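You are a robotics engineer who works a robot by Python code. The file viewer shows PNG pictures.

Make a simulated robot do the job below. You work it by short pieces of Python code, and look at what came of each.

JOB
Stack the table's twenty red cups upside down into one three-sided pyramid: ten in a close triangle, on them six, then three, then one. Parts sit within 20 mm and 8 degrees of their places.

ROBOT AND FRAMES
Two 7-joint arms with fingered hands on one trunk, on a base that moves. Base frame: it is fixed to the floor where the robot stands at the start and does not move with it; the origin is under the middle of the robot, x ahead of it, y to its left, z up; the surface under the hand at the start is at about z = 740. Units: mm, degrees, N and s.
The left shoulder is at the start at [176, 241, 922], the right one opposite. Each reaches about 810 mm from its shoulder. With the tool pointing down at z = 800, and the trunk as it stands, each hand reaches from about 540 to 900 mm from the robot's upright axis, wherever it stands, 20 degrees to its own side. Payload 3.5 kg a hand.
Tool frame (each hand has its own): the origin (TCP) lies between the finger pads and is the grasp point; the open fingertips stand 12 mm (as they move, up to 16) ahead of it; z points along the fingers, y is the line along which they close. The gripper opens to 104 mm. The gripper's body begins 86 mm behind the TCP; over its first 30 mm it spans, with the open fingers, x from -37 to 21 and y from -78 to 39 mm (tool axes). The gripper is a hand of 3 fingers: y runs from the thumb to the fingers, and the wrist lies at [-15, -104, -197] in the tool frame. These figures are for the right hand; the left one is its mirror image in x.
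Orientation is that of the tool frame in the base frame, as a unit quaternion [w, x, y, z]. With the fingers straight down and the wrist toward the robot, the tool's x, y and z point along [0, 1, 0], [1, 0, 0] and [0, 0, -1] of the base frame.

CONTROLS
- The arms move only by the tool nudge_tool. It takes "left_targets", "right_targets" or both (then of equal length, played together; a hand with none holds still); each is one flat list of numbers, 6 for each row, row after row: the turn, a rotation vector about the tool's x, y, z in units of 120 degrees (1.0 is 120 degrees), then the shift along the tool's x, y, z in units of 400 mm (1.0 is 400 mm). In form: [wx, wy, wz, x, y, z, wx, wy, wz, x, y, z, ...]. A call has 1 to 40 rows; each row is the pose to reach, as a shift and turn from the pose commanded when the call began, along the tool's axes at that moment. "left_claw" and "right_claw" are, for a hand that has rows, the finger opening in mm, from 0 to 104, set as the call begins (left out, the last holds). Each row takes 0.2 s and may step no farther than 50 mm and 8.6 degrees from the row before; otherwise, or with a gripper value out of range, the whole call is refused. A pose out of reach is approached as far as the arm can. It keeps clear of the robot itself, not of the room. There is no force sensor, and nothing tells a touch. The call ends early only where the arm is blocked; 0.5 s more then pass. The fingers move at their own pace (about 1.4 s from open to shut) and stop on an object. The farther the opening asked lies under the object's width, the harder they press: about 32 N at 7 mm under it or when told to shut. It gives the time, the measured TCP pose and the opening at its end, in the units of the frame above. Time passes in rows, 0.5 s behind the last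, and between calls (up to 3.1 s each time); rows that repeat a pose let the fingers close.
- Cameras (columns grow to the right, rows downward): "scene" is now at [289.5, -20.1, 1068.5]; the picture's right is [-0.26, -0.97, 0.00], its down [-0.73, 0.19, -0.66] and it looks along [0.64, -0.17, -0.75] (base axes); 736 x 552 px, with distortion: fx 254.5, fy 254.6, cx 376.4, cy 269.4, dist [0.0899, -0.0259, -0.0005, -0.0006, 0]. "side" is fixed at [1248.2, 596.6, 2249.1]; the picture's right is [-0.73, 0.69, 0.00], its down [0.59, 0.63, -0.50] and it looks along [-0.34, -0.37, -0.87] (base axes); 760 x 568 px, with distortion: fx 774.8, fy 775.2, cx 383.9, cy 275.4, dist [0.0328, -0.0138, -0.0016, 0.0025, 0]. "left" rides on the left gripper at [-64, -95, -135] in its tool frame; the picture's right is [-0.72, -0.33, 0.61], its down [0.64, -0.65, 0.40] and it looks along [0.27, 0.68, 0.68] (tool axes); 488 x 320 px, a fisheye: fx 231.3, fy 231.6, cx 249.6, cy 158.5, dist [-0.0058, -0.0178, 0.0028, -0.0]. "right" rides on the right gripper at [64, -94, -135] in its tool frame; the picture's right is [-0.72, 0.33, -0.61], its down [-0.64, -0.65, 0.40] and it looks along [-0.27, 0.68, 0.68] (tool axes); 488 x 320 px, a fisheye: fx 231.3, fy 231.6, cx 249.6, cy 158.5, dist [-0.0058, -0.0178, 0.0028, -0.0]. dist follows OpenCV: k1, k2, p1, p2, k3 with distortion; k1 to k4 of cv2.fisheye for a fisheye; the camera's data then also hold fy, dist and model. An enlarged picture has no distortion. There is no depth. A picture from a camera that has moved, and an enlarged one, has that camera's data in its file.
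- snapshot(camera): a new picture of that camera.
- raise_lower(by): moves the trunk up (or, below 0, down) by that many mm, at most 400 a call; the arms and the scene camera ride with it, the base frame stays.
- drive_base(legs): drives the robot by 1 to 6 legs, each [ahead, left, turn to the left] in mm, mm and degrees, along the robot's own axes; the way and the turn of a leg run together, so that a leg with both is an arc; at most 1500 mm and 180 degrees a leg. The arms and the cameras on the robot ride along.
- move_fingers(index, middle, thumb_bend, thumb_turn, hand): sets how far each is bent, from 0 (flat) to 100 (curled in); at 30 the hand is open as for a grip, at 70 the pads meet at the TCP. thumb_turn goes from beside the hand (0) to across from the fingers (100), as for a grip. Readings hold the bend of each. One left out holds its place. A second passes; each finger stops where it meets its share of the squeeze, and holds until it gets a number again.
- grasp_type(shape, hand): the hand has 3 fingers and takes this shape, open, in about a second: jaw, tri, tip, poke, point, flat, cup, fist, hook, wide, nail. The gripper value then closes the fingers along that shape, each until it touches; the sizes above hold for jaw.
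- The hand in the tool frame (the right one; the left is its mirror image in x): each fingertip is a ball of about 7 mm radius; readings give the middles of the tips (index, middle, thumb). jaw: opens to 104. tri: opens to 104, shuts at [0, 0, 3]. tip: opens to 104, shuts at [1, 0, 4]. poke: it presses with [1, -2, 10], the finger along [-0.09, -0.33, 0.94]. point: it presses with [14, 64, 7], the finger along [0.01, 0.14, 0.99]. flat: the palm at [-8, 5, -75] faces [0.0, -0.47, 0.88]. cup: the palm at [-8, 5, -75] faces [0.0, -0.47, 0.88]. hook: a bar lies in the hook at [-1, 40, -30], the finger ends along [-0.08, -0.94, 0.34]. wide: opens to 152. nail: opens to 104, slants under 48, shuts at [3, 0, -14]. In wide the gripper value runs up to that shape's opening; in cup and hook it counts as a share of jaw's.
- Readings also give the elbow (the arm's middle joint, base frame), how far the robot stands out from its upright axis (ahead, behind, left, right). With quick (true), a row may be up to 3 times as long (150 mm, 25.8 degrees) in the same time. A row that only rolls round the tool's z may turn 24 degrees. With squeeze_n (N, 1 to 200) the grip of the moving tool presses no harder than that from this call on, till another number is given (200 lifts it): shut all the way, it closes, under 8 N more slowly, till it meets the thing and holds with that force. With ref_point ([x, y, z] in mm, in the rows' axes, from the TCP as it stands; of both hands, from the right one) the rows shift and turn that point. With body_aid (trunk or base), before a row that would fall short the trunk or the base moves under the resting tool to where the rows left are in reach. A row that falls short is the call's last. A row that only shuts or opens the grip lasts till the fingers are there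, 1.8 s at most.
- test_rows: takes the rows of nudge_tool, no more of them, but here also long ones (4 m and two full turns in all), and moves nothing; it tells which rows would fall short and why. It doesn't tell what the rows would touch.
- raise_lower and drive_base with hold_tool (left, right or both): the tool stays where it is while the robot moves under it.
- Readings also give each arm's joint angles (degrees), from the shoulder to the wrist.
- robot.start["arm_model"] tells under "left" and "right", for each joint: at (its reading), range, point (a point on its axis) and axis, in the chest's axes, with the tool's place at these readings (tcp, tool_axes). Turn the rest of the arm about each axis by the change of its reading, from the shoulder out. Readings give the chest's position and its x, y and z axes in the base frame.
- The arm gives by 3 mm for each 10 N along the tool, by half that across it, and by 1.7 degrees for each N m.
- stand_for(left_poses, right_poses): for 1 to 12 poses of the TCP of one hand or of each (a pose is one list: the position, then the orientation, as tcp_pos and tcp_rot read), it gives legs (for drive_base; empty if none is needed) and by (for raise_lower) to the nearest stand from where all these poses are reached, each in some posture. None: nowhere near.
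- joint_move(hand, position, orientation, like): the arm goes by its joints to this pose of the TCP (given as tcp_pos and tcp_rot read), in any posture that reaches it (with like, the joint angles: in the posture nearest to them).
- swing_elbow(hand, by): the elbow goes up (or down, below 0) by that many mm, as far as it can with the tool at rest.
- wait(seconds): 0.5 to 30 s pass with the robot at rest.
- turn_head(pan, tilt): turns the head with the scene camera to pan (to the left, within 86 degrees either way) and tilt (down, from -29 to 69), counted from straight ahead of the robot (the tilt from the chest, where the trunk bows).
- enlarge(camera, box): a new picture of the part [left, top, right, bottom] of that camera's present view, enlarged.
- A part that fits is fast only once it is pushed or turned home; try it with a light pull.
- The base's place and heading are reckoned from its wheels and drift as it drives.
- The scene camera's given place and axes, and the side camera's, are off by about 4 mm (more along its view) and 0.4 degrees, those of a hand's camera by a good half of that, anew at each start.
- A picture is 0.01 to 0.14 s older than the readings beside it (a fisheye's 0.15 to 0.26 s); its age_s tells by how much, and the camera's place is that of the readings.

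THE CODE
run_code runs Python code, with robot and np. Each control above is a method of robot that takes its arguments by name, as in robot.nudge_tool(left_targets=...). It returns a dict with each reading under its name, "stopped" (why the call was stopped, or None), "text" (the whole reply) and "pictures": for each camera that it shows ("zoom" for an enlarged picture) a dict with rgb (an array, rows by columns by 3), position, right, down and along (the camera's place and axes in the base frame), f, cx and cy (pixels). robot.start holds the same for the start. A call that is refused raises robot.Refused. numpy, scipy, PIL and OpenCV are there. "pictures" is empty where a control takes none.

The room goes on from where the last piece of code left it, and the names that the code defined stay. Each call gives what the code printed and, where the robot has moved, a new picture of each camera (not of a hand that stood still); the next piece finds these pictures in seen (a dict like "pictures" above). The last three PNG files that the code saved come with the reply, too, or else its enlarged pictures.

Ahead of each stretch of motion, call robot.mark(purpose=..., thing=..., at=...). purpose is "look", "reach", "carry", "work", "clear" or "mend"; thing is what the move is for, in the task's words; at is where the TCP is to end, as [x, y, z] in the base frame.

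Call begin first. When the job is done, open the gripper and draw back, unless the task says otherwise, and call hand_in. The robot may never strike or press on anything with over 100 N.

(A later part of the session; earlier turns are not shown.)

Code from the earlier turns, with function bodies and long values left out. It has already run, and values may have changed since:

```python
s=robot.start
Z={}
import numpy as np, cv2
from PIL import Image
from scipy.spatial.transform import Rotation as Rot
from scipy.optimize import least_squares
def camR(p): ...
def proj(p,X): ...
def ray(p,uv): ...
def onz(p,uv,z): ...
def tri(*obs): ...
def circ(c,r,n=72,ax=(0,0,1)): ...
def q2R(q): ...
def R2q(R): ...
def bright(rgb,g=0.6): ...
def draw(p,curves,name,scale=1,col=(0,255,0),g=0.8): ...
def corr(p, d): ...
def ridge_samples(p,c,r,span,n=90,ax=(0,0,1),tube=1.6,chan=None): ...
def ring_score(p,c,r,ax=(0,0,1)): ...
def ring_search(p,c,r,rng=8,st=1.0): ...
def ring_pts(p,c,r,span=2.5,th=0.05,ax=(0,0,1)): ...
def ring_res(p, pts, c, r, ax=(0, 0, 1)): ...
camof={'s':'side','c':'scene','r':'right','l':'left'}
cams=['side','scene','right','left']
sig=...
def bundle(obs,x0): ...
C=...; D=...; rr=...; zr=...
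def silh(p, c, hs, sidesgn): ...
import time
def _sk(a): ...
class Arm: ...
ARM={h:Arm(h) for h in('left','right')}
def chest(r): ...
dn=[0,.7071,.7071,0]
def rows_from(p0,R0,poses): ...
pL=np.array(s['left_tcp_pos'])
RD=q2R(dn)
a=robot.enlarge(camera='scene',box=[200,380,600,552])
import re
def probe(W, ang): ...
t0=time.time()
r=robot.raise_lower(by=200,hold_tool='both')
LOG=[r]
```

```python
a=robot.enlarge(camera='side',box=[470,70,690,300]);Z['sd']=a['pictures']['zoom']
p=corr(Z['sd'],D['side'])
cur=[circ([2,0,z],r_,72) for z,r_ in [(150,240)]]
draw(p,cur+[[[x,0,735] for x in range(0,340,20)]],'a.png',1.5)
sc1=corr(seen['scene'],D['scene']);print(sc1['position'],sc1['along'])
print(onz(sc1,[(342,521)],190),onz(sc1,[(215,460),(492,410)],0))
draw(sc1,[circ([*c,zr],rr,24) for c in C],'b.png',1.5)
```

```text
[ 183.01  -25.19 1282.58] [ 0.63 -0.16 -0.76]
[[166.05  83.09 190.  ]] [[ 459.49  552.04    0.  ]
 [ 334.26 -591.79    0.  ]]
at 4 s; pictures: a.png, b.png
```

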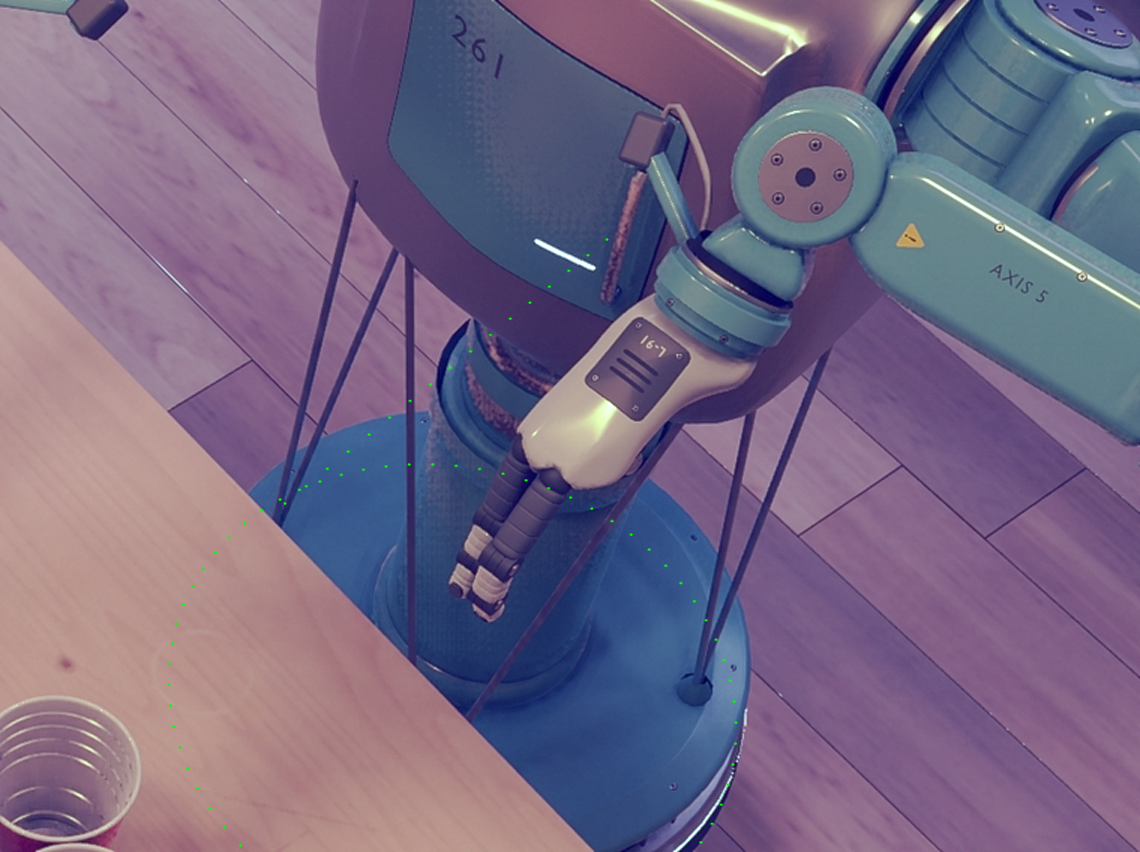

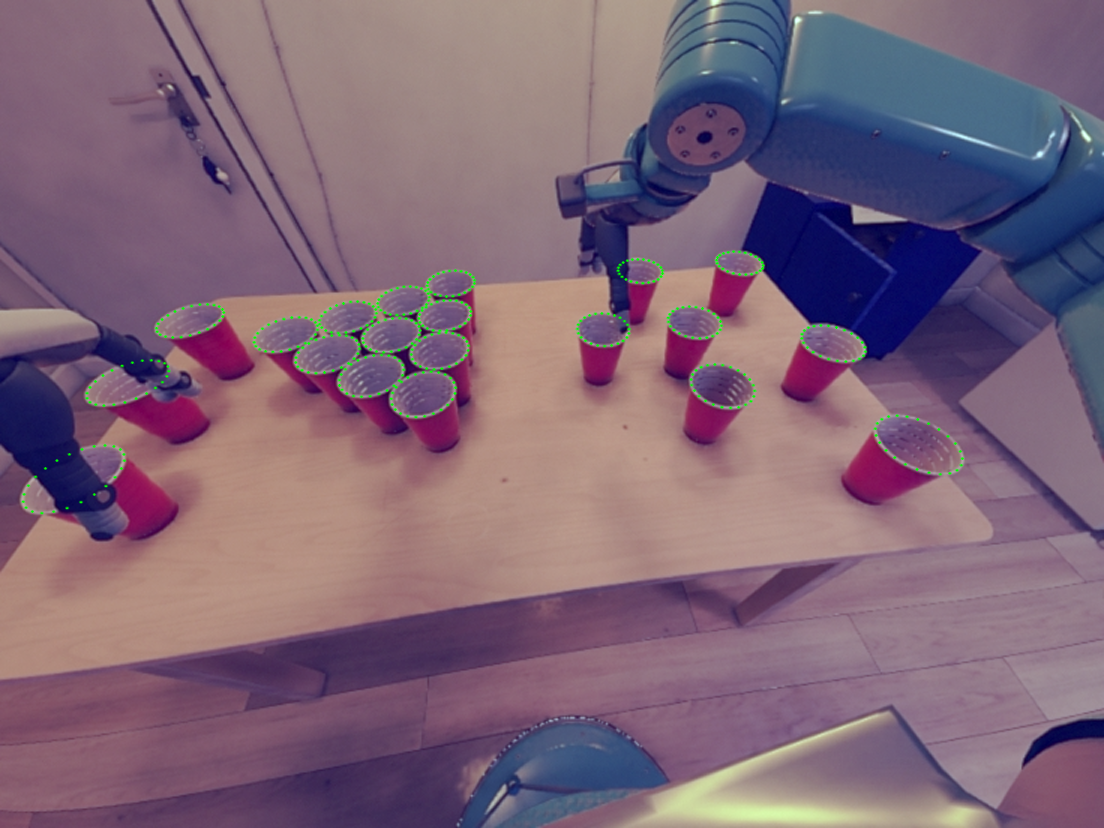

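```python
open('/workdir/kin2.py','w').write('''
SG={'left':1,'right':-1}
def rx(a): return Rot.from_rotvec([np.radians(a),0,0]).as_matrix()
def ry(a): return Rot.from_rotvec([0,np.radians(a),0]).as_matrix()
def rz(a): return Rot.from_rotvec([0,0,np.radians(a)]).as_matrix()
E0=np.array([28.73,0,-301.6]);F0=np.array([-28.73,0,-278.4])
RT0=np.array([[0,.8,-.6],[1,0,0],[0,-.6,-.8]])
_t,_R,_,_=ARM['left'].fk(np.zeros(7),(np.zeros(3),np.eye(3))); RT0=_R
def WT(h): return np.array([15.*SG[h],-104.4,-197.2])
PHI=np.arange(-40,171,5.)
def ik_all(h,p,R,ch,phi=PHI):
    # all swivels; phi=0 elbow down, 90 elbow out. returns q[n,7], elbow[n,3], margin[n]
    sg=SG[h]; S=np.array([20,240.5*sg,0]); W=ch[1].T@(p+R@WT(h)-ch[0])-S; Rc=ch[1].T@R
    d=np.linalg.norm(W); l1=np.linalg.norm(E0); l2=np.linalg.norm(F0)
    c=(d*d-l1*l1-l2*l2)/(2*l1*l2); over=max(0,d-l1-l2)
    q4=np.degrees(np.arccos(np.clip(c,-1,1))+np.arctan2(28.73,301.6)+np.arctan2(28.73,278.4))
    R4=ry(-q4); w=E0+R4@F0; w/=np.linalg.norm(w); e=E0-w*(E0@w); e=e/np.linalg.norm(e) if np.linalg.norm(e)>1e-6 else np.array([-1.,0,0])
    B0=np.c_[w,e,np.cross(w,e)]
    u=W/d; dn_=ch[1].T@np.array([0,0,-1.]); a=dn_-u*(dn_@u); a/=np.linalg.norm(a); b=np.cross(u,a)*sg
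    ph=np.radians(phi); ee=np.outer(np.cos(ph),a)+np.outer(np.sin(ph),b)
    B=np.stack([np.tile(u,(len(ph),1)),ee,np.cross(u,ee)],2); Rs=B@B0.T
    eu=Rot.from_matrix(Rs).as_euler('YXZ',degrees=True)
    q1=-eu[:,0]; q1=np.where(q1<-120,q1+360,q1); q2=eu[:,1]*sg; q3=eu[:,2]*sg
    Rw=np.transpose(Rs@R4,(0,2,1))@Rc@RT0.T
    ew=Rot.from_matrix(Rw).as_euler('ZYZ',degrees=True)
    q5=ew[:,0]*sg; q6=-ew[:,1]; q7=ew[:,2]*sg
    wrap=lambda x:(x+180)%360-180
    Q=np.c_[q1,q2,q3,np.full(len(ph),q4),q5,q6,q7]
    Q2=Q.copy(); Q2[:,4]=wrap(q5+180);Q2[:,5]=-q6;Q2[:,6]=wrap(q7+180)
    el=(Rs@E0+S)@ch[1].T+ch[0]
    return Q,Q2,el,d
def margin(h,Q):
    r=ARM[h].rng; m=np.minimum(Q-r[:,0],r[:,1]-Q); return m.min(-1)
def swivel(h,r):
    ch=chest(r); p=np.array(r[h+'_tcp_pos']);R=q2R(r[h+'_tcp_rot']); ph=np.arange(-90,200,1.)
    Q,Q2,el,d=ik_all(h,p,R,ch,ph); return ph[np.linalg.norm(el-r[h+'_elbow'],axis=1).argmin()]
def Rdown(yaw,tilt=0,h='right'):
    # fingers down, tool y at heading yaw; tilt>0 leans the fingers inward (camera side goes up)
    return rz(yaw)@np.array([[0,1,0],[1,0,0],[0,0,-1.]])@ry(-SG[h]*tilt)
''')
exec(open('/workdir/kin2.py').read())
import warnings; warnings.filterwarnings('ignore')
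r=LOG[0]
for h in ARM:
    ph=swivel(h,r); Q,Q2,el,d=ik_all(h,np.array(r[h+'_tcp_pos']),q2R(r[h+'_tcp_rot']),chest(r),np.array([ph])); print(ph,Q,el,r[h+'_joint angles'],r[h+'_elbow'],swivel(h,s))
def stand(x,y,hd):
    c=chest(LOG[0]); return np.array([x,y,0])+rz(hd)@(c[0]-[2.3,-.5,0]),rz(hd)@c[1]
ch=stand(175,-12,-7)
def rep(h,p,R):
    Q,Q2,el,d=ik_all(h,np.array(p,float),R,ch); m=margin(h,Q); ok=PHI[m>3]; j=m.argmax()
    return f"d{d:4.0f} phi {(ok.min(),ok.max()) if len(ok) else None} best {PHI[j]} m{m[j]:.0f} q{Q[j].round(0)}"
for i,c in enumerate(C):
    h='left' if c[1]>-100 else 'right'; S=ch[0]+ch[1]@[20,240.5*SG[h],0]; yaw=np.degrees(np.arctan2(c[1]-S[1],c[0]-S[0]))
    print(i,h,round(yaw),rep(h,[*c,834],Rdown(yaw)))
def uv2(u,v,z=0): return np.array([340,0,z])+rz(-7)@[u,v,0]
for z in [1000,1100,1200]:
  for u in [250,330]:
    for roll in [0,30,-30]:
        print('HO',z,u,roll,rep('right',uv2(u,-50-40,z),rz(-7)@ry(-roll)@rx(90)@Rdown(0)))
for z in [836,955,1074,1193]:
  for u,v in [(200,-50),(330,-50),(450,-50),(420,100),(240,100)]:
    if z>1000 and (u,v)!=(330,-50): continue
    for yaw in [0,30,60]:
        print('PL',z,u,v,yaw,rep('right',uv2(u,v,z),Rdown(yaw-7)))
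```

```text
phi (np.float64(-25.0), np.float64(130.0)) best 65.0 m38 q[ 61.  43. -55. 106.  37. -76.  48.]
5 left 1 d 364 phi (np.float64(-30.0), np.float64(120.0)) best 55.0 m30 q[ 39.  47. -27. 114.  31. -84.  43.]
6 left -17 d 554 phi (np.float64(-30.0), np.float64(140.0)) best 90.0 m37 q[ 92.  14. -92.  47.  67. -48.  32.]
7 left -10 d 495 phi (np.float64(-30.0), np.float64(135.0)) best 85.0 m57 q[ 87.  34. -84.  75.  53. -56.  47.]
8 left -1 d 456 phi (np.float64(-35.0), np.float64(130.0)) best 90.0 m56 q[ 87.  50. -87.  88.  51. -57.  56.]
9 left 9 d 435 phi (np.float64(-40.0), np.float64(125.0)) best 80.0 m49 q[ 67.  60. -62.  95.  45. -65.  53.]
10 right 4 d 375 phi (np.float64(-20.0), np.float64(130.0)) best 60.0 m33 q[ 58.  38. -54. 111.  34. -81.  46.]
11 right -9 d 542 phi (np.float64(-40.0), np.float64(140.0)) best 85.0 m53 q[ 88.  30. -83.  55.  60. -51.  35.]
12 right -28 d 581 phi (np.float64(-40.0), np.float64(140.0)) best -40.0 m19 q[ 83.  15.  46.  21. -33. -52. -11.]
13 right -17 d 371 phi (np.float64(-30.0), np.float64(120.0)) best 55.0 m32 q[ 39.  48. -26. 112.  31. -83.  43.]
14 right -19 d 223 phi None best -25.0 m-2 q[  17.  -22.   28.  146.   -9. -105.  -28.]
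15 right -44 d 370 phi (np.float64(-40.0), np.float64(100.0)) best 55.0 m31 q[  5.  53.  17. 113.  31. -83.  43.]
16 right -66 d 232 phi None best -40.0 m-1 q[  46.  -12.   83.  145.  -16. -101.  -43.]
17 left 42 d 301 phi (np.float64(-40.0), np.float64(170.0)) best -40.0 m15 q[ 48.  -8.  72. 129. -20. -97. -39.]
18 left 31 d 434 phi (np.float64(-40.0), np.float64(110.0)) best 80.0 m49 q[ 23.  74. -15.  95.  45. -65.  54.]
19 left 22 d 545 phi (np.float64(-40.0), np.float64(130.0)) best 50.0 m51 q[ 64.  45. -28.  53.  37. -63.  22.]
HO 1000 250 0 d 263 phi (np.float64(-20.0), np.float64(115.0)) best -15.0 m6 q[  6. -14.  11. 138.  65. -79.  40.]
HO 1000 250 30 d 310 phi (np.float64(-20.0), np.float64(120.0)) best -5.0 m17 q[  3.  -5.   6. 127.  90. -61.  -1.]
HO 1000 250 -30 d 244 phi None best -20.0 m2 q[  17.  -18.   12.  142.   50. -104.   73.]
HO 1000 330 0 d 333 phi (np.float64(-20.0), np.float64(125.0)) best 0.0 m22 q[ 18.   0.   3. 122.  67. -64.  44.]
HO 1000 330 30 d 376 phi (np.float64(-25.0), np.float64(125.0)) best 15.0 m33 q[ 18.  12.  -7. 111. 102. -43.  -5.]
HO 1000 330 -30 d 320 phi (np.float64(-20.0), np.float64(120.0)) best -5.0 m19 q[ 27.  -4.   5. 125.  54. -89.  78.]
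HO 1100 250 0 d 225 phi None best -25.0 m-2 q[ 27. -22.  14. 146.  54. -99.  58.]
HO 1100 250 30 d 260 phi (np.float64(-20.0), np.float64(115.0)) best -20.0 m5 q[ 18. -18.  13. 139.  73. -77.  22.]
HO 1100 250 -30 d 228 phi None best -15.0 m-2 q[  38.  -12.    9.  146.   53. -115.   98.]
HO 1100 330 0 d 304 phi (np.float64(-20.0), np.float64(120.0)) best -10.0 m15 q[ 34.  -8.   8. 129.  57. -82.  60.]
HO 1100 330 30 d 336 phi (np.float64(-25.0), np.float64(125.0)) best 0.0 m23 q[ 28.   1.   3. 121.  79. -57.  22.]
HO 1100 330 -30 d 308 phi (np.float64(-20.0), np.float64(120.0)) best 0.0 m16 q[ 43.   1.   2. 128.  56. -97.  97.]
HO 1200 250 0 d 228 phi None best -25.0 m-1 q[  52.  -20.   13.  145.   49. -111.   77.]
HO 1200 250 30 d 243 phi None best -25.0 m2 q[ 40. -21.  14. 142.  61. -89.  43.]
HO 1200 250 -30 d 253 phi (np.float64(5.0), np.float64(105.0)) best 5.0 m4 q[  62.    7.    0.  140.   66. -108.  127.]
HO 1200 330 0 d 306 phi (np.float64(-25.0), np.float64(120.0)) best -10.0 m16 q[ 53.  -7.   7. 128.  53. -91.  75.]
HO 1200 330 30 d 323 phi (np.float64(-25.0), np.float64(120.0)) best -5.0 m20 q[ 44.  -3.   5. 124.  67. -66.  41.]
HO 1200 330 -30 d 327 phi (np.float64(-5.0), np.float64(115.0)) best 15.0 m21 q[ 64.  15.  -6. 123.  66. -93. 117.]
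PL 836 200 -50 0 d 285 phi (np.float64(-20.0), np.float64(155.0)) best 90.0 m11 q[  92.   13. -105.  133.   40. -103.  120.]
PL 836 200 -50 30 d 265 phi (np.float64(-20.0), np.float64(155.0)) best -15.0 m7 q[   7.  -14.  -34.  137.  -14. -103.   -9.]
PL 836 200 -50 60 d 283 phi (np.float64(-15.0), np.float64(140.0)) best 10.0 m11 q[  23.    4.  -32.  133.   25. -104.  -11.]
PL 836 330 -50 0 d 377 phi (np.float64(-10.0), np.float64(150.0)) best 100.0 m33 q[ 100.   17. -107.  111.   45.  -80.  104.]
PL 836 330 -50 30 d 371 phi (np.float64(-10.0), np.float64(145.0)) best 55.0 m32 q[ 61.  23. -63. 112.  32. -83.  42.]
PL 836 330 -50 60 d 398 phi (np.float64(-15.0), np.float64(140.0)) best 50.0 m39 q[ 58.  23. -53. 105.  52. -75.   2.]
PL 836 450 -50 0 d 478 phi (np.float64(-5.0), np.float64(145.0)) best 85.0 m36 q[ 89.  13. -91.  81.  43. -73.  76.]
PL 836 450 -50 30 d 479 phi (np.float64(-10.0), np.float64(140.0)) best 85.0 m43 q[ 88.  20. -89.  81.  56. -55.  40.]
PL 836 450 -50 60 d 510 phi (np.float64(-15.0), np.float64(140.0)) best 85.0 m42 q[ 89.  19. -88.  69.  87. -48. -13.]
PL 836 420 100 0 d 538 phi (np.float64(40.0), np.float64(120.0)) best 80.0 m9 q[ 87. -14. -89.  57.  40. -76.  77.]
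PL 836 420 100 30 d 522 phi (np.float64(20.0), np.float64(145.0)) best 80.0 m18 q[ 87.  -5. -88.  64.  50. -59.  48.]
PL 836 420 100 60 d 540 phi (np.float64(15.0), np.float64(145.0)) best 85.0 m19 q[ 90.  -4. -91.  55.  81. -47.  -0.]
PL 836 240 100 0 d 425 phi (np.float64(20.0), np.float64(120.0)) best 80.0 m12 q[  85.  -11.  -96.   98.   38. -101.  106.]
PL 836 240 100 30 d 396 phi (np.float64(5.0), np.float64(140.0)) best 70.0 m22 q[ 77.  -1. -88. 106.  32. -87.  73.]
PL 836 240 100 60 d 400 phi (np.float64(0.0), np.float64(155.0)) best 75.0 m29 q[ 81.   6. -89. 105.  46. -65.  42.]
PL 955 200 -50 0 d 270 phi (np.float64(90.0), np.float64(165.0)) best 95.0 m8 q[ 108.   13.  -89.  136.   65. -106.  119.]
PL 955 200 -50 30 d 249 phi (np.float64(60.0), np.float64(160.0)) best 60.0 m3 q[  75.   19.  -62.  141.   48. -111.   67.]
PL 955 200 -50 60 d 268 phi (np.float64(35.0), np.float64(155.0)) best 40.0 m7 q[  59.   16.  -43.  137.   55. -107.   25.]
PL 955 330 -50 0 d 366 phi (np.float64(65.0), np.float64(165.0)) best 105.0 m30 q[ 116.   18. -101.  114.   64.  -83.   99.]
PL 955 330 -50 30 d 359 phi (np.float64(30.0), np.float64(155.0)) best 75.0 m29 q[ 90.  27. -73. 115.  56. -84.  54.]
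PL 955 330 -50 60 d 387 phi (np.float64(15.0), np.float64(145.0)) best 65.0 m36 q[ 82.  28. -62. 108.  70. -77.  13.]
PL 955 450 -50 0 d 470 phi (np.float64(5.0), np.float64(155.0)) best 95.0 m37 q[107.  14. -93.  84.  60. -77.  75.]
PL 955 450 -50 30 d 470 phi (np.float64(-5.0), np.float64(150.0)) best 90.0 m44 q[104.  21. -89.  84.  70. -62.  39.]
PL 955 450 -50 60 d 502 phi (np.float64(-10.0), np.float64(140.0)) best 90.0 m43 q[104.  20. -89.  72.  97. -56.  -9.]
PL 955 420 100 0 d 530 phi (np.float64(50.0), np.float64(135.0)) best 90.0 m10 q[104. -13. -88.  61.  56. -82.  76.]
PL 955 420 100 30 d 514 phi (np.float64(25.0), np.float64(155.0)) best 90.0 m19 q[104.  -4. -88.  67.  65. -65.  47.]
PL 955 420 100 60 d 533 phi (np.float64(20.0), np.float64(145.0)) best 90.0 m20 q[104.  -3. -89.  59.  90. -55.   2.]
PL 955 240 100 0 d 415 phi (np.float64(80.0), np.float64(145.0)) best 95.0 m11 q[ 107.  -12.  -90.  101.   61. -101.  109.]
PL 955 240 100 30 d 386 phi (np.float64(45.0), np.float64(165.0)) best 95.0 m22 q[107.  -1. -90. 109.  59. -82.  83.]
PL 955 240 100 60 d 390 phi (np.float64(15.0), np.float64(170.0)) best 95.0 m29 q[107.   6. -91. 108.  69. -61.  49.]
PL 1074 330 -50 0 d 392 phi (np.float64(80.0), np.float64(160.0)) best 115.0 m34 q[ 136.   18. -100.  107.   84.  -81.   89.]
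PL 1074 330 -50 30 d 386 phi (np.float64(50.0), np.float64(155.0)) best 95.0 m36 q[121.  27. -85. 108.  81. -76.  55.]
PL 1074 330 -50 60 d 412 phi (np.float64(35.0), np.float64(145.0)) best 85.0 m43 q[113.  30. -77. 101.  94. -70.  15.]
PL 1193 330 -50 0 d 450 phi (np.float64(85.0), np.float64(145.0)) best 115.0 m25 q[145.  16. -93.  90.  96. -89.  75.]
PL 1193 330 -50 30 d 444 phi (np.float64(60.0), np.float64(140.0)) best 100.0 m34 q[136.  23. -84.  92.  98. -80.  44.]
PL 1193 330 -50 60 d 467 phi (np.float64(40.0), np.float64(140.0)) best 90.0 m38 q[129.  24. -79.  85. 110. -77.   8.]
at 4 s; pictures: none, as the robot has not moved
```

```python
r=LOG[0]
for h in ARM:
    ph=swivel(h,r); Q,Q2,el,d=ik_all(h,np.array(r[h+'_tcp_pos']),q2R(r[h+'_tcp_rot']),chest(r),np.array([ph])); print(ph,Q,el,r[h+'_joint angles'],r[h+'_elbow'],swivel(h,s))
robot.mark(purpose='reach',thing='red cups (drive up to the table)',at=[683,-283,1037])
r=robot.drive_base(legs=[[168,-44,-7]]); LOG.append(r)
robot.mark(purpose='look',thing='red cups',at=r['right_tcp_pos'])
r=robot.turn_head(pan=0,tilt=52); LOG.append(r); print(LOG[-2]['stopped'],r['text'])
```

```text
90.0 [[127.05  63.78 -88.53 139.97  80.44 -88.31  76.28]] [[ 232.44  498.17 1197.67]] [125.9, 63.9, -87.1, 140.2, 80.3, -88.9, 76.3] [229.8, 500.7, 1195.8] 77.0
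84.0 [[108.44  43.1  -77.97 112.63  67.02 -90.09  67.22]] [[ 326.37 -426.27 1163.75]] [108.1, 43.1, -77.8, 112.7, 66.7, -90.1, 67.2] [324.1, -428.6, 1163.3] 76.0
None t: 6.6
left_tcp_pos: [608.9, 113.3, 1047.6]
left_tcp_rot: [-0.001, 0.751, 0.66, 0.0]
left_width: 103.7
left_shape: jaw
left_bend: [30.0, 30.0, 30.0, 97.0]
left_fingertips: [[-6.0, 57.3, 3.2], [10.9, 59.3, 3.7], [-0.1, -58.9, 2.1]]
left_joint angles: [125.9, 63.9, -87.1, 140.2, 80.3, -88.9, 76.3]
left_elbow: [463.2, 416.0, 1195.6]
right_tcp_pos: [685.7, -285.1, 1036.8]
right_tcp_rot: [0.0, 0.751, 0.66, 0.0]
right_width: 103.6
right_shape: jaw
right_bend: [30.0, 30.0, 30.0, 97.0]
right_fingertips: [[5.3, 58.3, 3.4], [-10.4, 59.7, 4.0], [-0.2, -59.4, 1.3]]
right_joint angles: [108.2, 43.1, -77.8, 112.7, 66.7, -90.1, 67.2]
right_elbow: [435.7, -517.0, 1163.0]
trunk travel left (down, up): [-226.0, 528.0]
robot x, y, heading: [168.3, -52.6, -7.4]
stands out: [619.0, 240.0, 560.0, 492.0]
chest position: [236.2, -61.0, 1132.4]
chest axes: [[0.973, -0.1245, -0.1941], [0.1269, 0.9919, 0.0], [0.1926, -0.0246, 0.981]]
head pan, tilt: [0.0, 52.0]
at 7 s; pictures: scene, right, left, side
```

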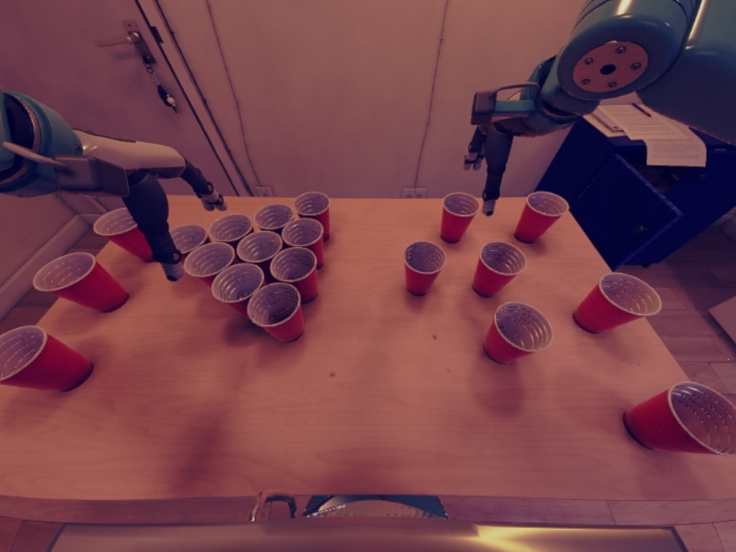

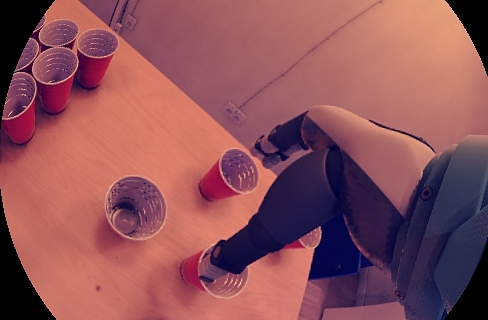

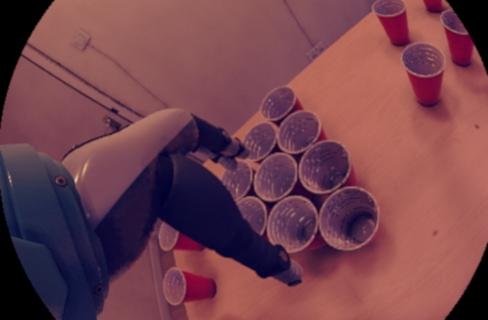

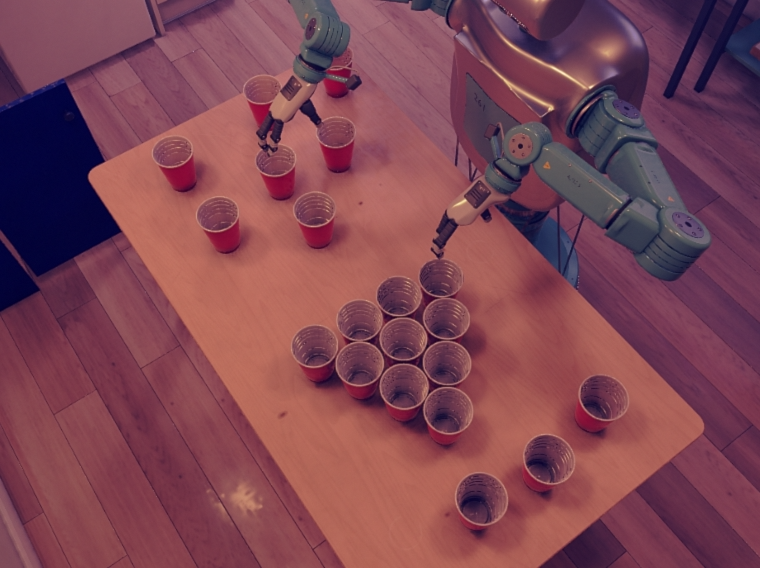

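```python
def zoom(cam,box):
    p=robot.enlarge(camera=cam,box=[int(round(b)) for b in box])['pictures']['zoom']; p['cam']=cam; return p
for k,p in Z.items(): p['cam']=camof[k[0]]; p['grp']=camof[k[0]]+'0'; p['old']=True
new={'c10':zoom('scene',[160,175,350,350]),'c11':zoom('scene',[390,180,590,330]),'c12':zoom('scene',[470,255,680,400]),'c13':zoom('scene',[590,360,736,470]),'c14':zoom('scene',[0,195,200,400]),
'r10':zoom('right',[90,130,270,300]),'r11':zoom('right',[0,10,140,150]),'l10':zoom('left',[220,80,390,260]),'l11':zoom('left',[350,0,488,120]),'l12':zoom('left',[140,210,240,315])}
for k,p in new.items(): p['grp']=p['cam']+'1'; p['old']=False
Z.update(new)
# first guess of drift from the scene camera
sh=[]
for k,ids in [('c10',[0,1,6]),('c11',[10,11,12,13]),('c14',[17,18])]:
    q=corr(Z[k],D['scene'])
    for i in ids:
        sc,cc=ring_search(q,np.r_[C[i],zr],rr,12,1.5); print(k,i,round(sc,2),cc[:2]-C[i]); sh.append(np.r_[C[i],cc[:2]-C[i]])
sh=np.array(sh); Image.fromarray(bright(Z['r10']['rgb'])).save('a.png')
```

```text
c10 0 0.27 [0. 0.]
c10 1 0.29 [0. 0.]
c10 6 0.24 [0. 0.]
c11 10 0.26 [0. 0.]
c11 11 0.28 [-1.5  0. ]
c11 12 0.26 [-1.5  0. ]
c11 13 0.25 [-1.5  0. ]
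c14 17 0.2 [1.5 0. ]
c14 18 0.23 [1.5 0. ]
at 7 s; pictures: a.png
```

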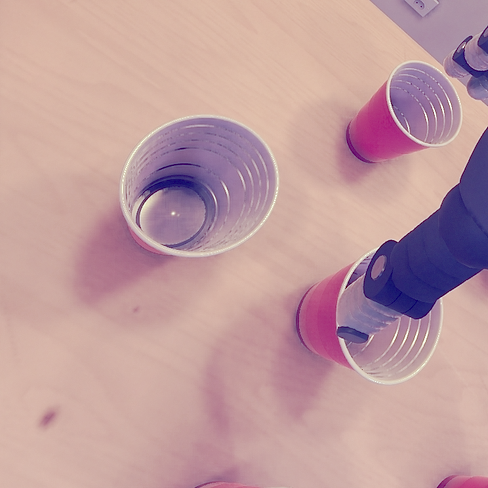

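```python
from scipy.sparse import lil_matrix
def rigid(p,o):
    q=dict(p); R=rz(o[2]); c=np.array([600,0,0]); q['position']=c+R@(np.array(p['position'])-c)+[o[0],o[1],0]
    for a in('right','down','along'): q[a]=R@np.array(p[a])
    return q
CAL=dict(D={k:v.copy() for k,v in D.items()},odo=np.zeros(3),G={})
def fix(p,cal=None):
    cal=cal or CAL
    q=corr(p,cal['D'][p['cam']]+cal['G'].get(p.get('grp'),0))
    if p.get('old') or p['cam']=='side': q=rigid(q,cal['odo'])
    return q
def collect(keys,C,zr,rr):
    obs=[]
    for k in keys:
        q=fix(Z[k]); H,W=q['rgb'].shape[:2]
        for i,c in enumerate(C):
            c3=np.r_[c,zr]
            if (c3-q['position'])@q['along']<50: continue
            u,v=proj(q,c3)[0]
            if not(5<u<W-5 and 5<v<H-5): continue
            if '_g' in q: Z[k]['_g']=q['_g']
            pts=ring_pts(q,c3,rr,3.5)
            if ring_score(q,c3,rr)>0.04 and len(pts)>35: obs.append((k,i,pts[::2]))
    return obs
def bundle2(obs,C,zr,rr):
    G=sorted(set(Z[o[0]]['grp'] for o in obs)-{'side0'})
    def un(x): return x[0],x[1],x[2:42].reshape(20,2),dict(D=dict(zip(cams,x[42:66].reshape(4,6))),odo=x[66:69],G=dict(zip(G,x[69:].reshape(-1,6))))
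    def f(x):
        zr,rr,C,cal=un(x); out=[]
        PP={k:fix(Z[k],cal) for k in set(o[0] for o in obs)}
        for k,i,pts in obs:
            e=ring_res(PP[k],pts,[*C[i],zr],rr)/1.0; out.append(np.sign(e)*np.sqrt(2*(np.sqrt(1+e*e)-1)))
        for c in cams: out.append(cal['D'][c]/sig[c])
        out.append(cal['odo']/[3,3,.3])
        for g in G: out.append(cal['G'][g]/[.7,.7,.7,.1,.1,.1])
        return np.concatenate(out)
    x0=np.r_[zr,rr,C.ravel(),np.concatenate([CAL['D'][c] for c in cams]),CAL['odo'],np.concatenate([CAL['G'].get(g,np.zeros(6)) for g in G])]
    r=least_squares(f,x0,x_scale='jac',max_nfev=6,diff_step=None)
    return r,un(r.x)
keys=[k for k in Z if k not in('sa','sb','sc','sd','cb')]
for k in Z: Z[k].setdefault('old',True)
t0=time.time()
for it in range(2):
    obs=collect(keys,C,zr,rr); rb,(zr,rr,C,CAL)=bundle2(obs,C,zr,rr)
print(time.time()-t0,len(obs),zr,rr,CAL);print(C.T)
cov=np.linalg.inv(rb.jac.T@rb.jac); print(np.sqrt(np.diag(cov))[:8])
```

```text
41.33816337585449 122 852.8928435723565 46.03058679612159 {'D': {'side': array([-2.8 ,  0.6 ,  1.02,  0.06, -0.28, -0.29]), 'scene': array([ 2.66, -6.77,  2.9 , -0.34, -0.2 , -0.28]), 'right': array([-1.91,  0.54, -1.45,  0.01,  0.07,  0.14]), 'left': array([-0.18,  0.75, -0.87, -0.08, -0.16,  0.09])}, 'odo': array([ 0.21,  0.91, -0.06]), 'G': {'left0': array([-0.41, -0.06, -0.44, -0.06, -0.01, -0.  ]), 'left1': array([ 0.39,  0.13,  0.4 ,  0.05, -0.02,  0.02]), 'right0': array([-0.19, -0.08, -0.  , -0.  ,  0.02,  0.02]), 'right1': array([ 0.01,  0.13, -0.06,  0.  , -0.01, -0.  ]), 'scene0': array([ 0.2 , -0.12,  0.06, -0.03,  0.03,  0.02]), 'scene1': array([-0.12, -0.09, -0.02,  0.01, -0.04, -0.04])}}
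[[ 617.61  711.44  676.89  807.34  771.88  745.3   910.93  871.32  840.5   812.64  697.56  860.51  831.53  674.03  519.65  561.86  361.94  578.06  744.38
   886.66]
 [  83.26   55.05  158.73   41.25  132.05  227.66   23.29  112.84  206.07  297.97 -227.44 -361.87 -571.67 -391.58 -360.13 -580.92 -545.57  480.12  487.9
   453.2 ]]
[2.11 0.14 1.7  1.54 1.74 1.55 1.77 1.64]
at 7 s; pictures: none, as the robot has not moved
```

```python
open('/workdir/plan.py','w').write('''
HC=119.0
PROF=np.array([[0,28.5],[15,31],[35,34.4],[50,35.8],[65,38.2],[80,40.3],[100,43],[115,44.8],[115.5,47.7],[119,47.7]])
def caps(a,ra,b,rb,n):
    t=np.linspace(0,1,n)[:,None]; return (1-t)*np.r_[a,ra]+t*np.r_[b,rb]
def hand_spheres(h,w):
    y=w/2+7; S=[]
    for x0,x1 in((5.7,12),(-10.7,-16)):
        k=[(np.array([x0,y,3.5]),7.2),(np.array([x0+(x1-x0)*.22,y+4.5,-20]),9),(np.array([x0+(x1-x0)*.45,y+4,-42]),10.5),(np.array([x1,30,-88]),12)]
        for (a,ra),(b,rb) in zip(k[:-1],k[1:]): S.append(caps(a,ra,b,rb,4)[:-1])
    k=[(np.array([0,-y-.5,2]),7.5),(np.array([0,-y+1,-24]),10),(np.array([0,-y+4,-50]),13),(np.array([-3,-50,-105]),21)]
    for (a,ra),(b,rb) in zip(k[:-1],k[1:]): S.append(caps(a,ra,b,rb,4)[:-1])
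    nf=sum(len(x) for x in S)
    S.append(caps([5,22,-100],19,[0,-45,-135],24,4));S.append(caps([-18,22,-100],19,[-20,-45,-135],24,4))
    S.append(caps([-15,-66,-148],37,[-15,-104,-197],52,3))
    S.append(caps([15,-80,-160],10,[68,-100,-143],22,3))
    S=np.vstack(S)
    if h=='left': S[:,0]*=-1
    return S
def world_spheres(h,w,p,R):
    S=hand_spheres(h,w); return np.c_[S[:,:3]@R.T+p,S[:,3]]
def arm_spheres(h,p,R,ch,phis):
    Q,Q2,el,d=ik_all(h,p,R,ch,np.array(phis,float)); W=p+R@WT(h); S=ch[0]+ch[1]@[20,240.5*SG[h],0]
    return np.vstack([np.vstack([caps(W,44,e,56,5)[1:],caps(e,56,S,55,5)[1:3]]) for e in el]),Q,d
_hs=np.r_[np.linspace(0,115,24),116,117.3,119]; _rs=np.interp(_hs,PROF[:,0],PROF[:,1])
def cup_dist(S,base,ax):
    # clearance of spheres to a solid cup (base centre, axis base->rim)
    d=S[:,:3]-base; hh=d@ax; rho=np.linalg.norm(d-np.outer(hh,ax),axis=1)
    dr=np.maximum(rho[:,None]-_rs[None],0); dd=np.sqrt(dr**2+(hh[:,None]-_hs[None])**2).min(1)
    ins=(hh>0)&(hh<HC); pen=rho-np.interp(hh,_hs,_rs)
    dd=np.where(ins&(pen<2.5),np.minimum(pen,dd),dd)
    return dd-S[:,3]
def cup_pts(base,ax):
    return np.vstack([np.c_[circ(base+ax*h,np.interp(h,PROF[:,0],PROF[:,1]),24,ax),np.zeros(24)] for h in(0,35,80,116,119)])
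UP=np.array([0,0,1.])
def world_clear(S,world,skip=()):
    best=(999,None)
    for k,(b,ax) in world.items():
        if k in skip: continue
        c=b+ax*60; near=np.linalg.norm(S[:,:3]-c,axis=1)-S[:,3]<140
        if near.any():
            d=cup_dist(S[near],b,ax).min()
            if d<best[0]: best=(d,k)
    return best
def ss_clear(A,B): return (np.linalg.norm(A[:,None,:3]-B[None,:,:3],axis=2)-A[:,None,3]-B[None,:,3]).min()
''')
exec(open('/workdir/plan.py').read())
def draw_sph(p,S,name,scale=1.5):
    im=np.ascontiguousarray(cv2.resize(bright(p['rgb'],.55),None,fx=scale,fy=scale,interpolation=cv2.INTER_CUBIC))
    for x in S:
        v=x[:3]-p['position']
        if np.linalg.norm(v)<x[3]*1.5 or v@p['along']<5: continue
        uv=(proj(p,circ(x[:3],x[3],24,v))+.5)*scale-.5
        cv2.polylines(im,[(uv*16).astype(np.int32)],True,(0,255,0),1,cv2.LINE_AA,4)
    Image.fromarray(im).save(name)
r=LOG[-1]
SS={h:world_spheres(h,r[h+'_width'],np.array(r[h+'_tcp_pos']),q2R(r[h+'_tcp_rot'])) for h in ARM}
pa=zoom('scene',[0,90,250,290]);pb=zoom('side',[420,115,560,275]);pc=zoom('side',[240,10,380,170])
draw_sph(fix(pa),SS['left'],'a.png');draw_sph(fix(pb),SS['left'],'b.png');draw_sph(fix(pc),SS['right'],'c.png')
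```

```text
at 7 s; pictures: a.png, b.png, c.png
```

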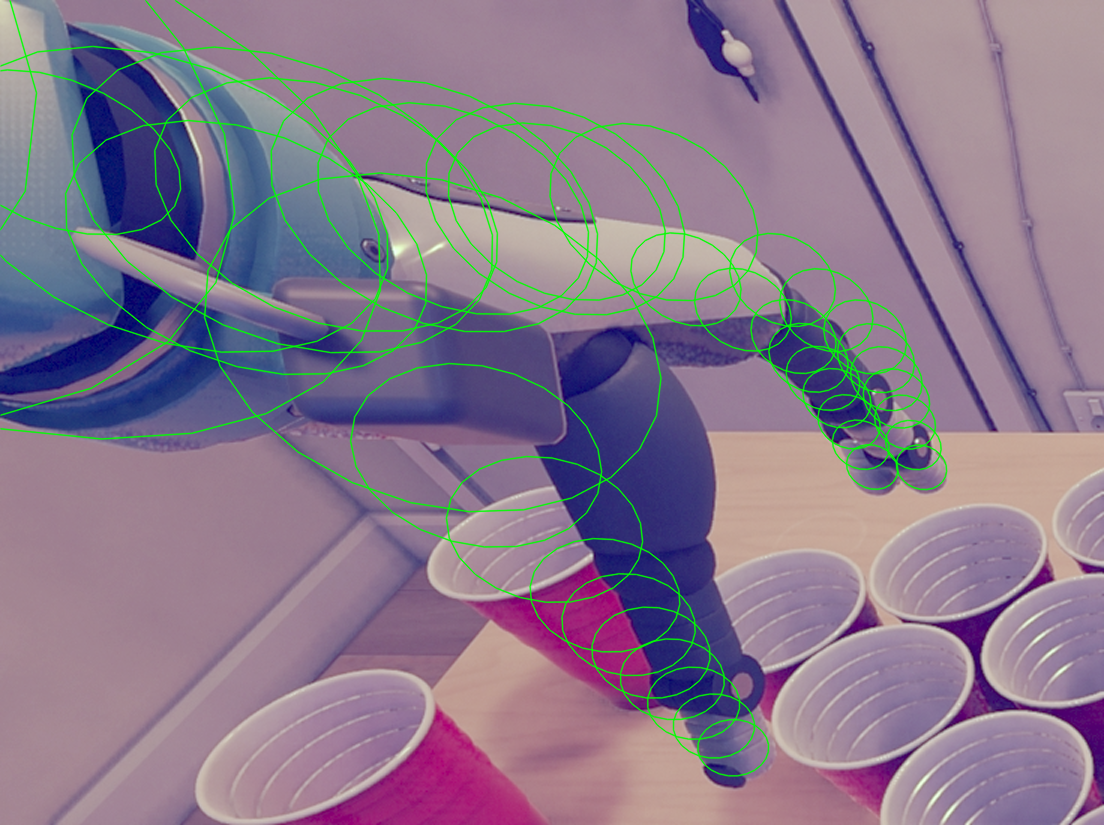

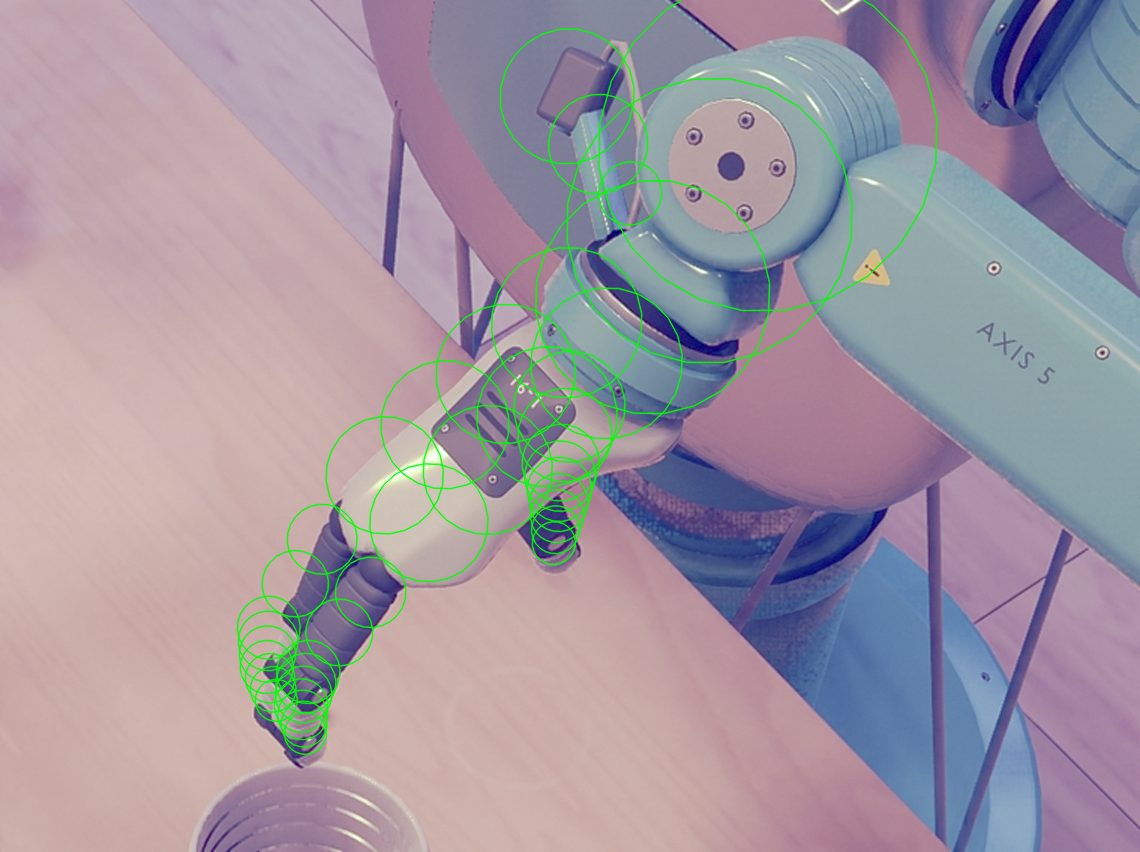

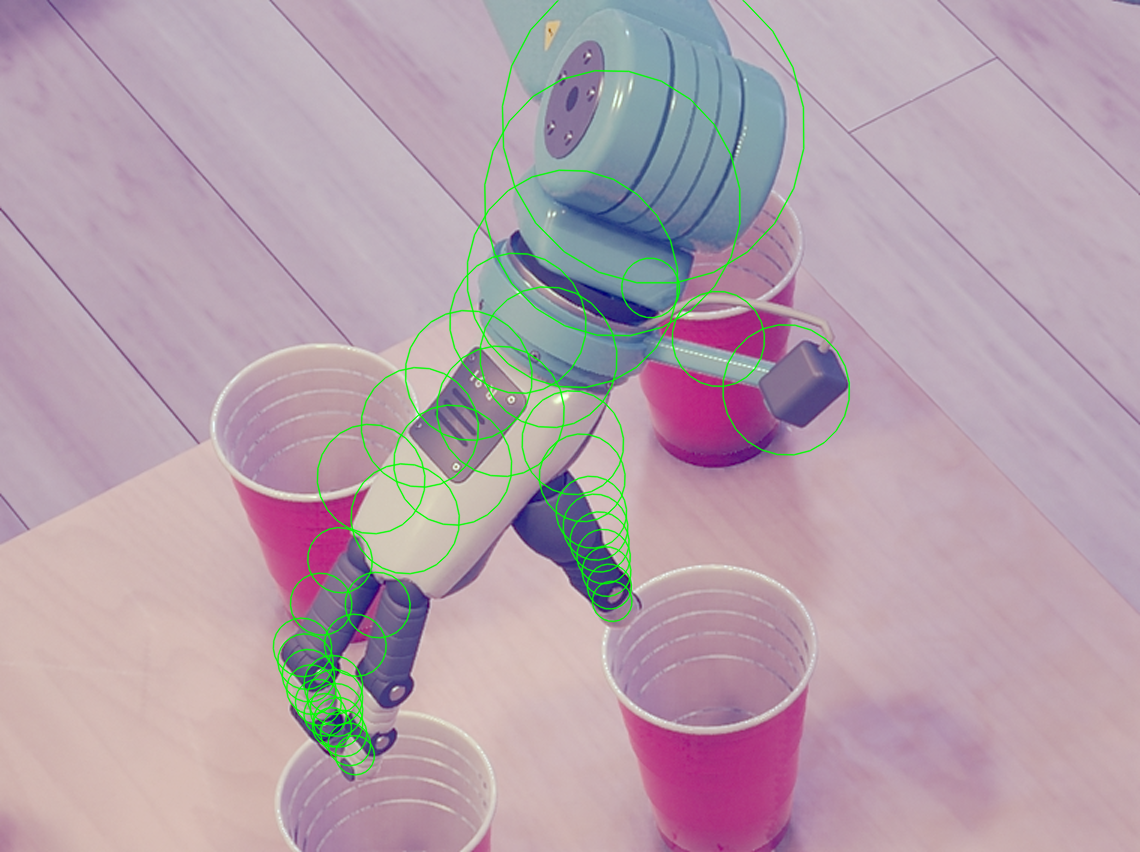

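```python
def rectify(p,h,r,xpl,yr=(-100,90),zr_=(-130,30),s=3.2):
    P0=np.array(r[h+'_tcp_pos']);R=q2R(r[h+'_tcp_rot'])
    ys=np.arange(yr[0],yr[1],1/s);zs=np.arange(zr_[0],zr_[1],1/s);Zz,Y=np.meshgrid(zs,ys,indexing='ij')
    X=np.c_[np.full(Y.size,xpl),Y.ravel(),Zz.ravel()]@R.T+P0;uv=proj(p,X).astype(np.float32)
    im=cv2.remap(bright(p['rgb'],.5),uv[:,0].reshape(Y.shape),uv[:,1].reshape(Y.shape),cv2.INTER_CUBIC)
    for y in range(-100,90,20): u=int((y-yr[0])*s);cv2.line(im,(u,0),(u,im.shape[0]),(255,255,0),1);cv2.putText(im,str(y),(u+2,12),0,.4,(0,0,0))
    for z_ in range(-120,30,20): v=int((z_-zr_[0])*s);cv2.line(im,(0,v),(im.shape[1],v),(255,255,0),1);cv2.putText(im,str(z_),(0,v-2),0,.4,(0,0,0))
    for t in r[h+'_fingertips']: cv2.circle(im,(int((t[1]-yr[0])*s),int((t[2]-zr_[0])*s)),int(7*s),(0,255,0),1)
    return im
pd=zoom('right',[185,95,425,300])
Image.fromarray(np.hstack([rectify(fix(pd),'right',r,0),rectify(fix(pd),'right',r,10)])).save('a.png')
Image.fromarray(np.hstack([rectify(fix(pa),'left',r,0),rectify(fix(pc),'right',r,0)])).save('b.png')
Image.fromarray(cv2.resize(bright(pd['rgb'],.5),None,fx=2,fy=2,interpolation=cv2.INTER_CUBIC)).save('c.png')
```

```text
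at 7 s; pictures: a.png, b.png, c.png
```

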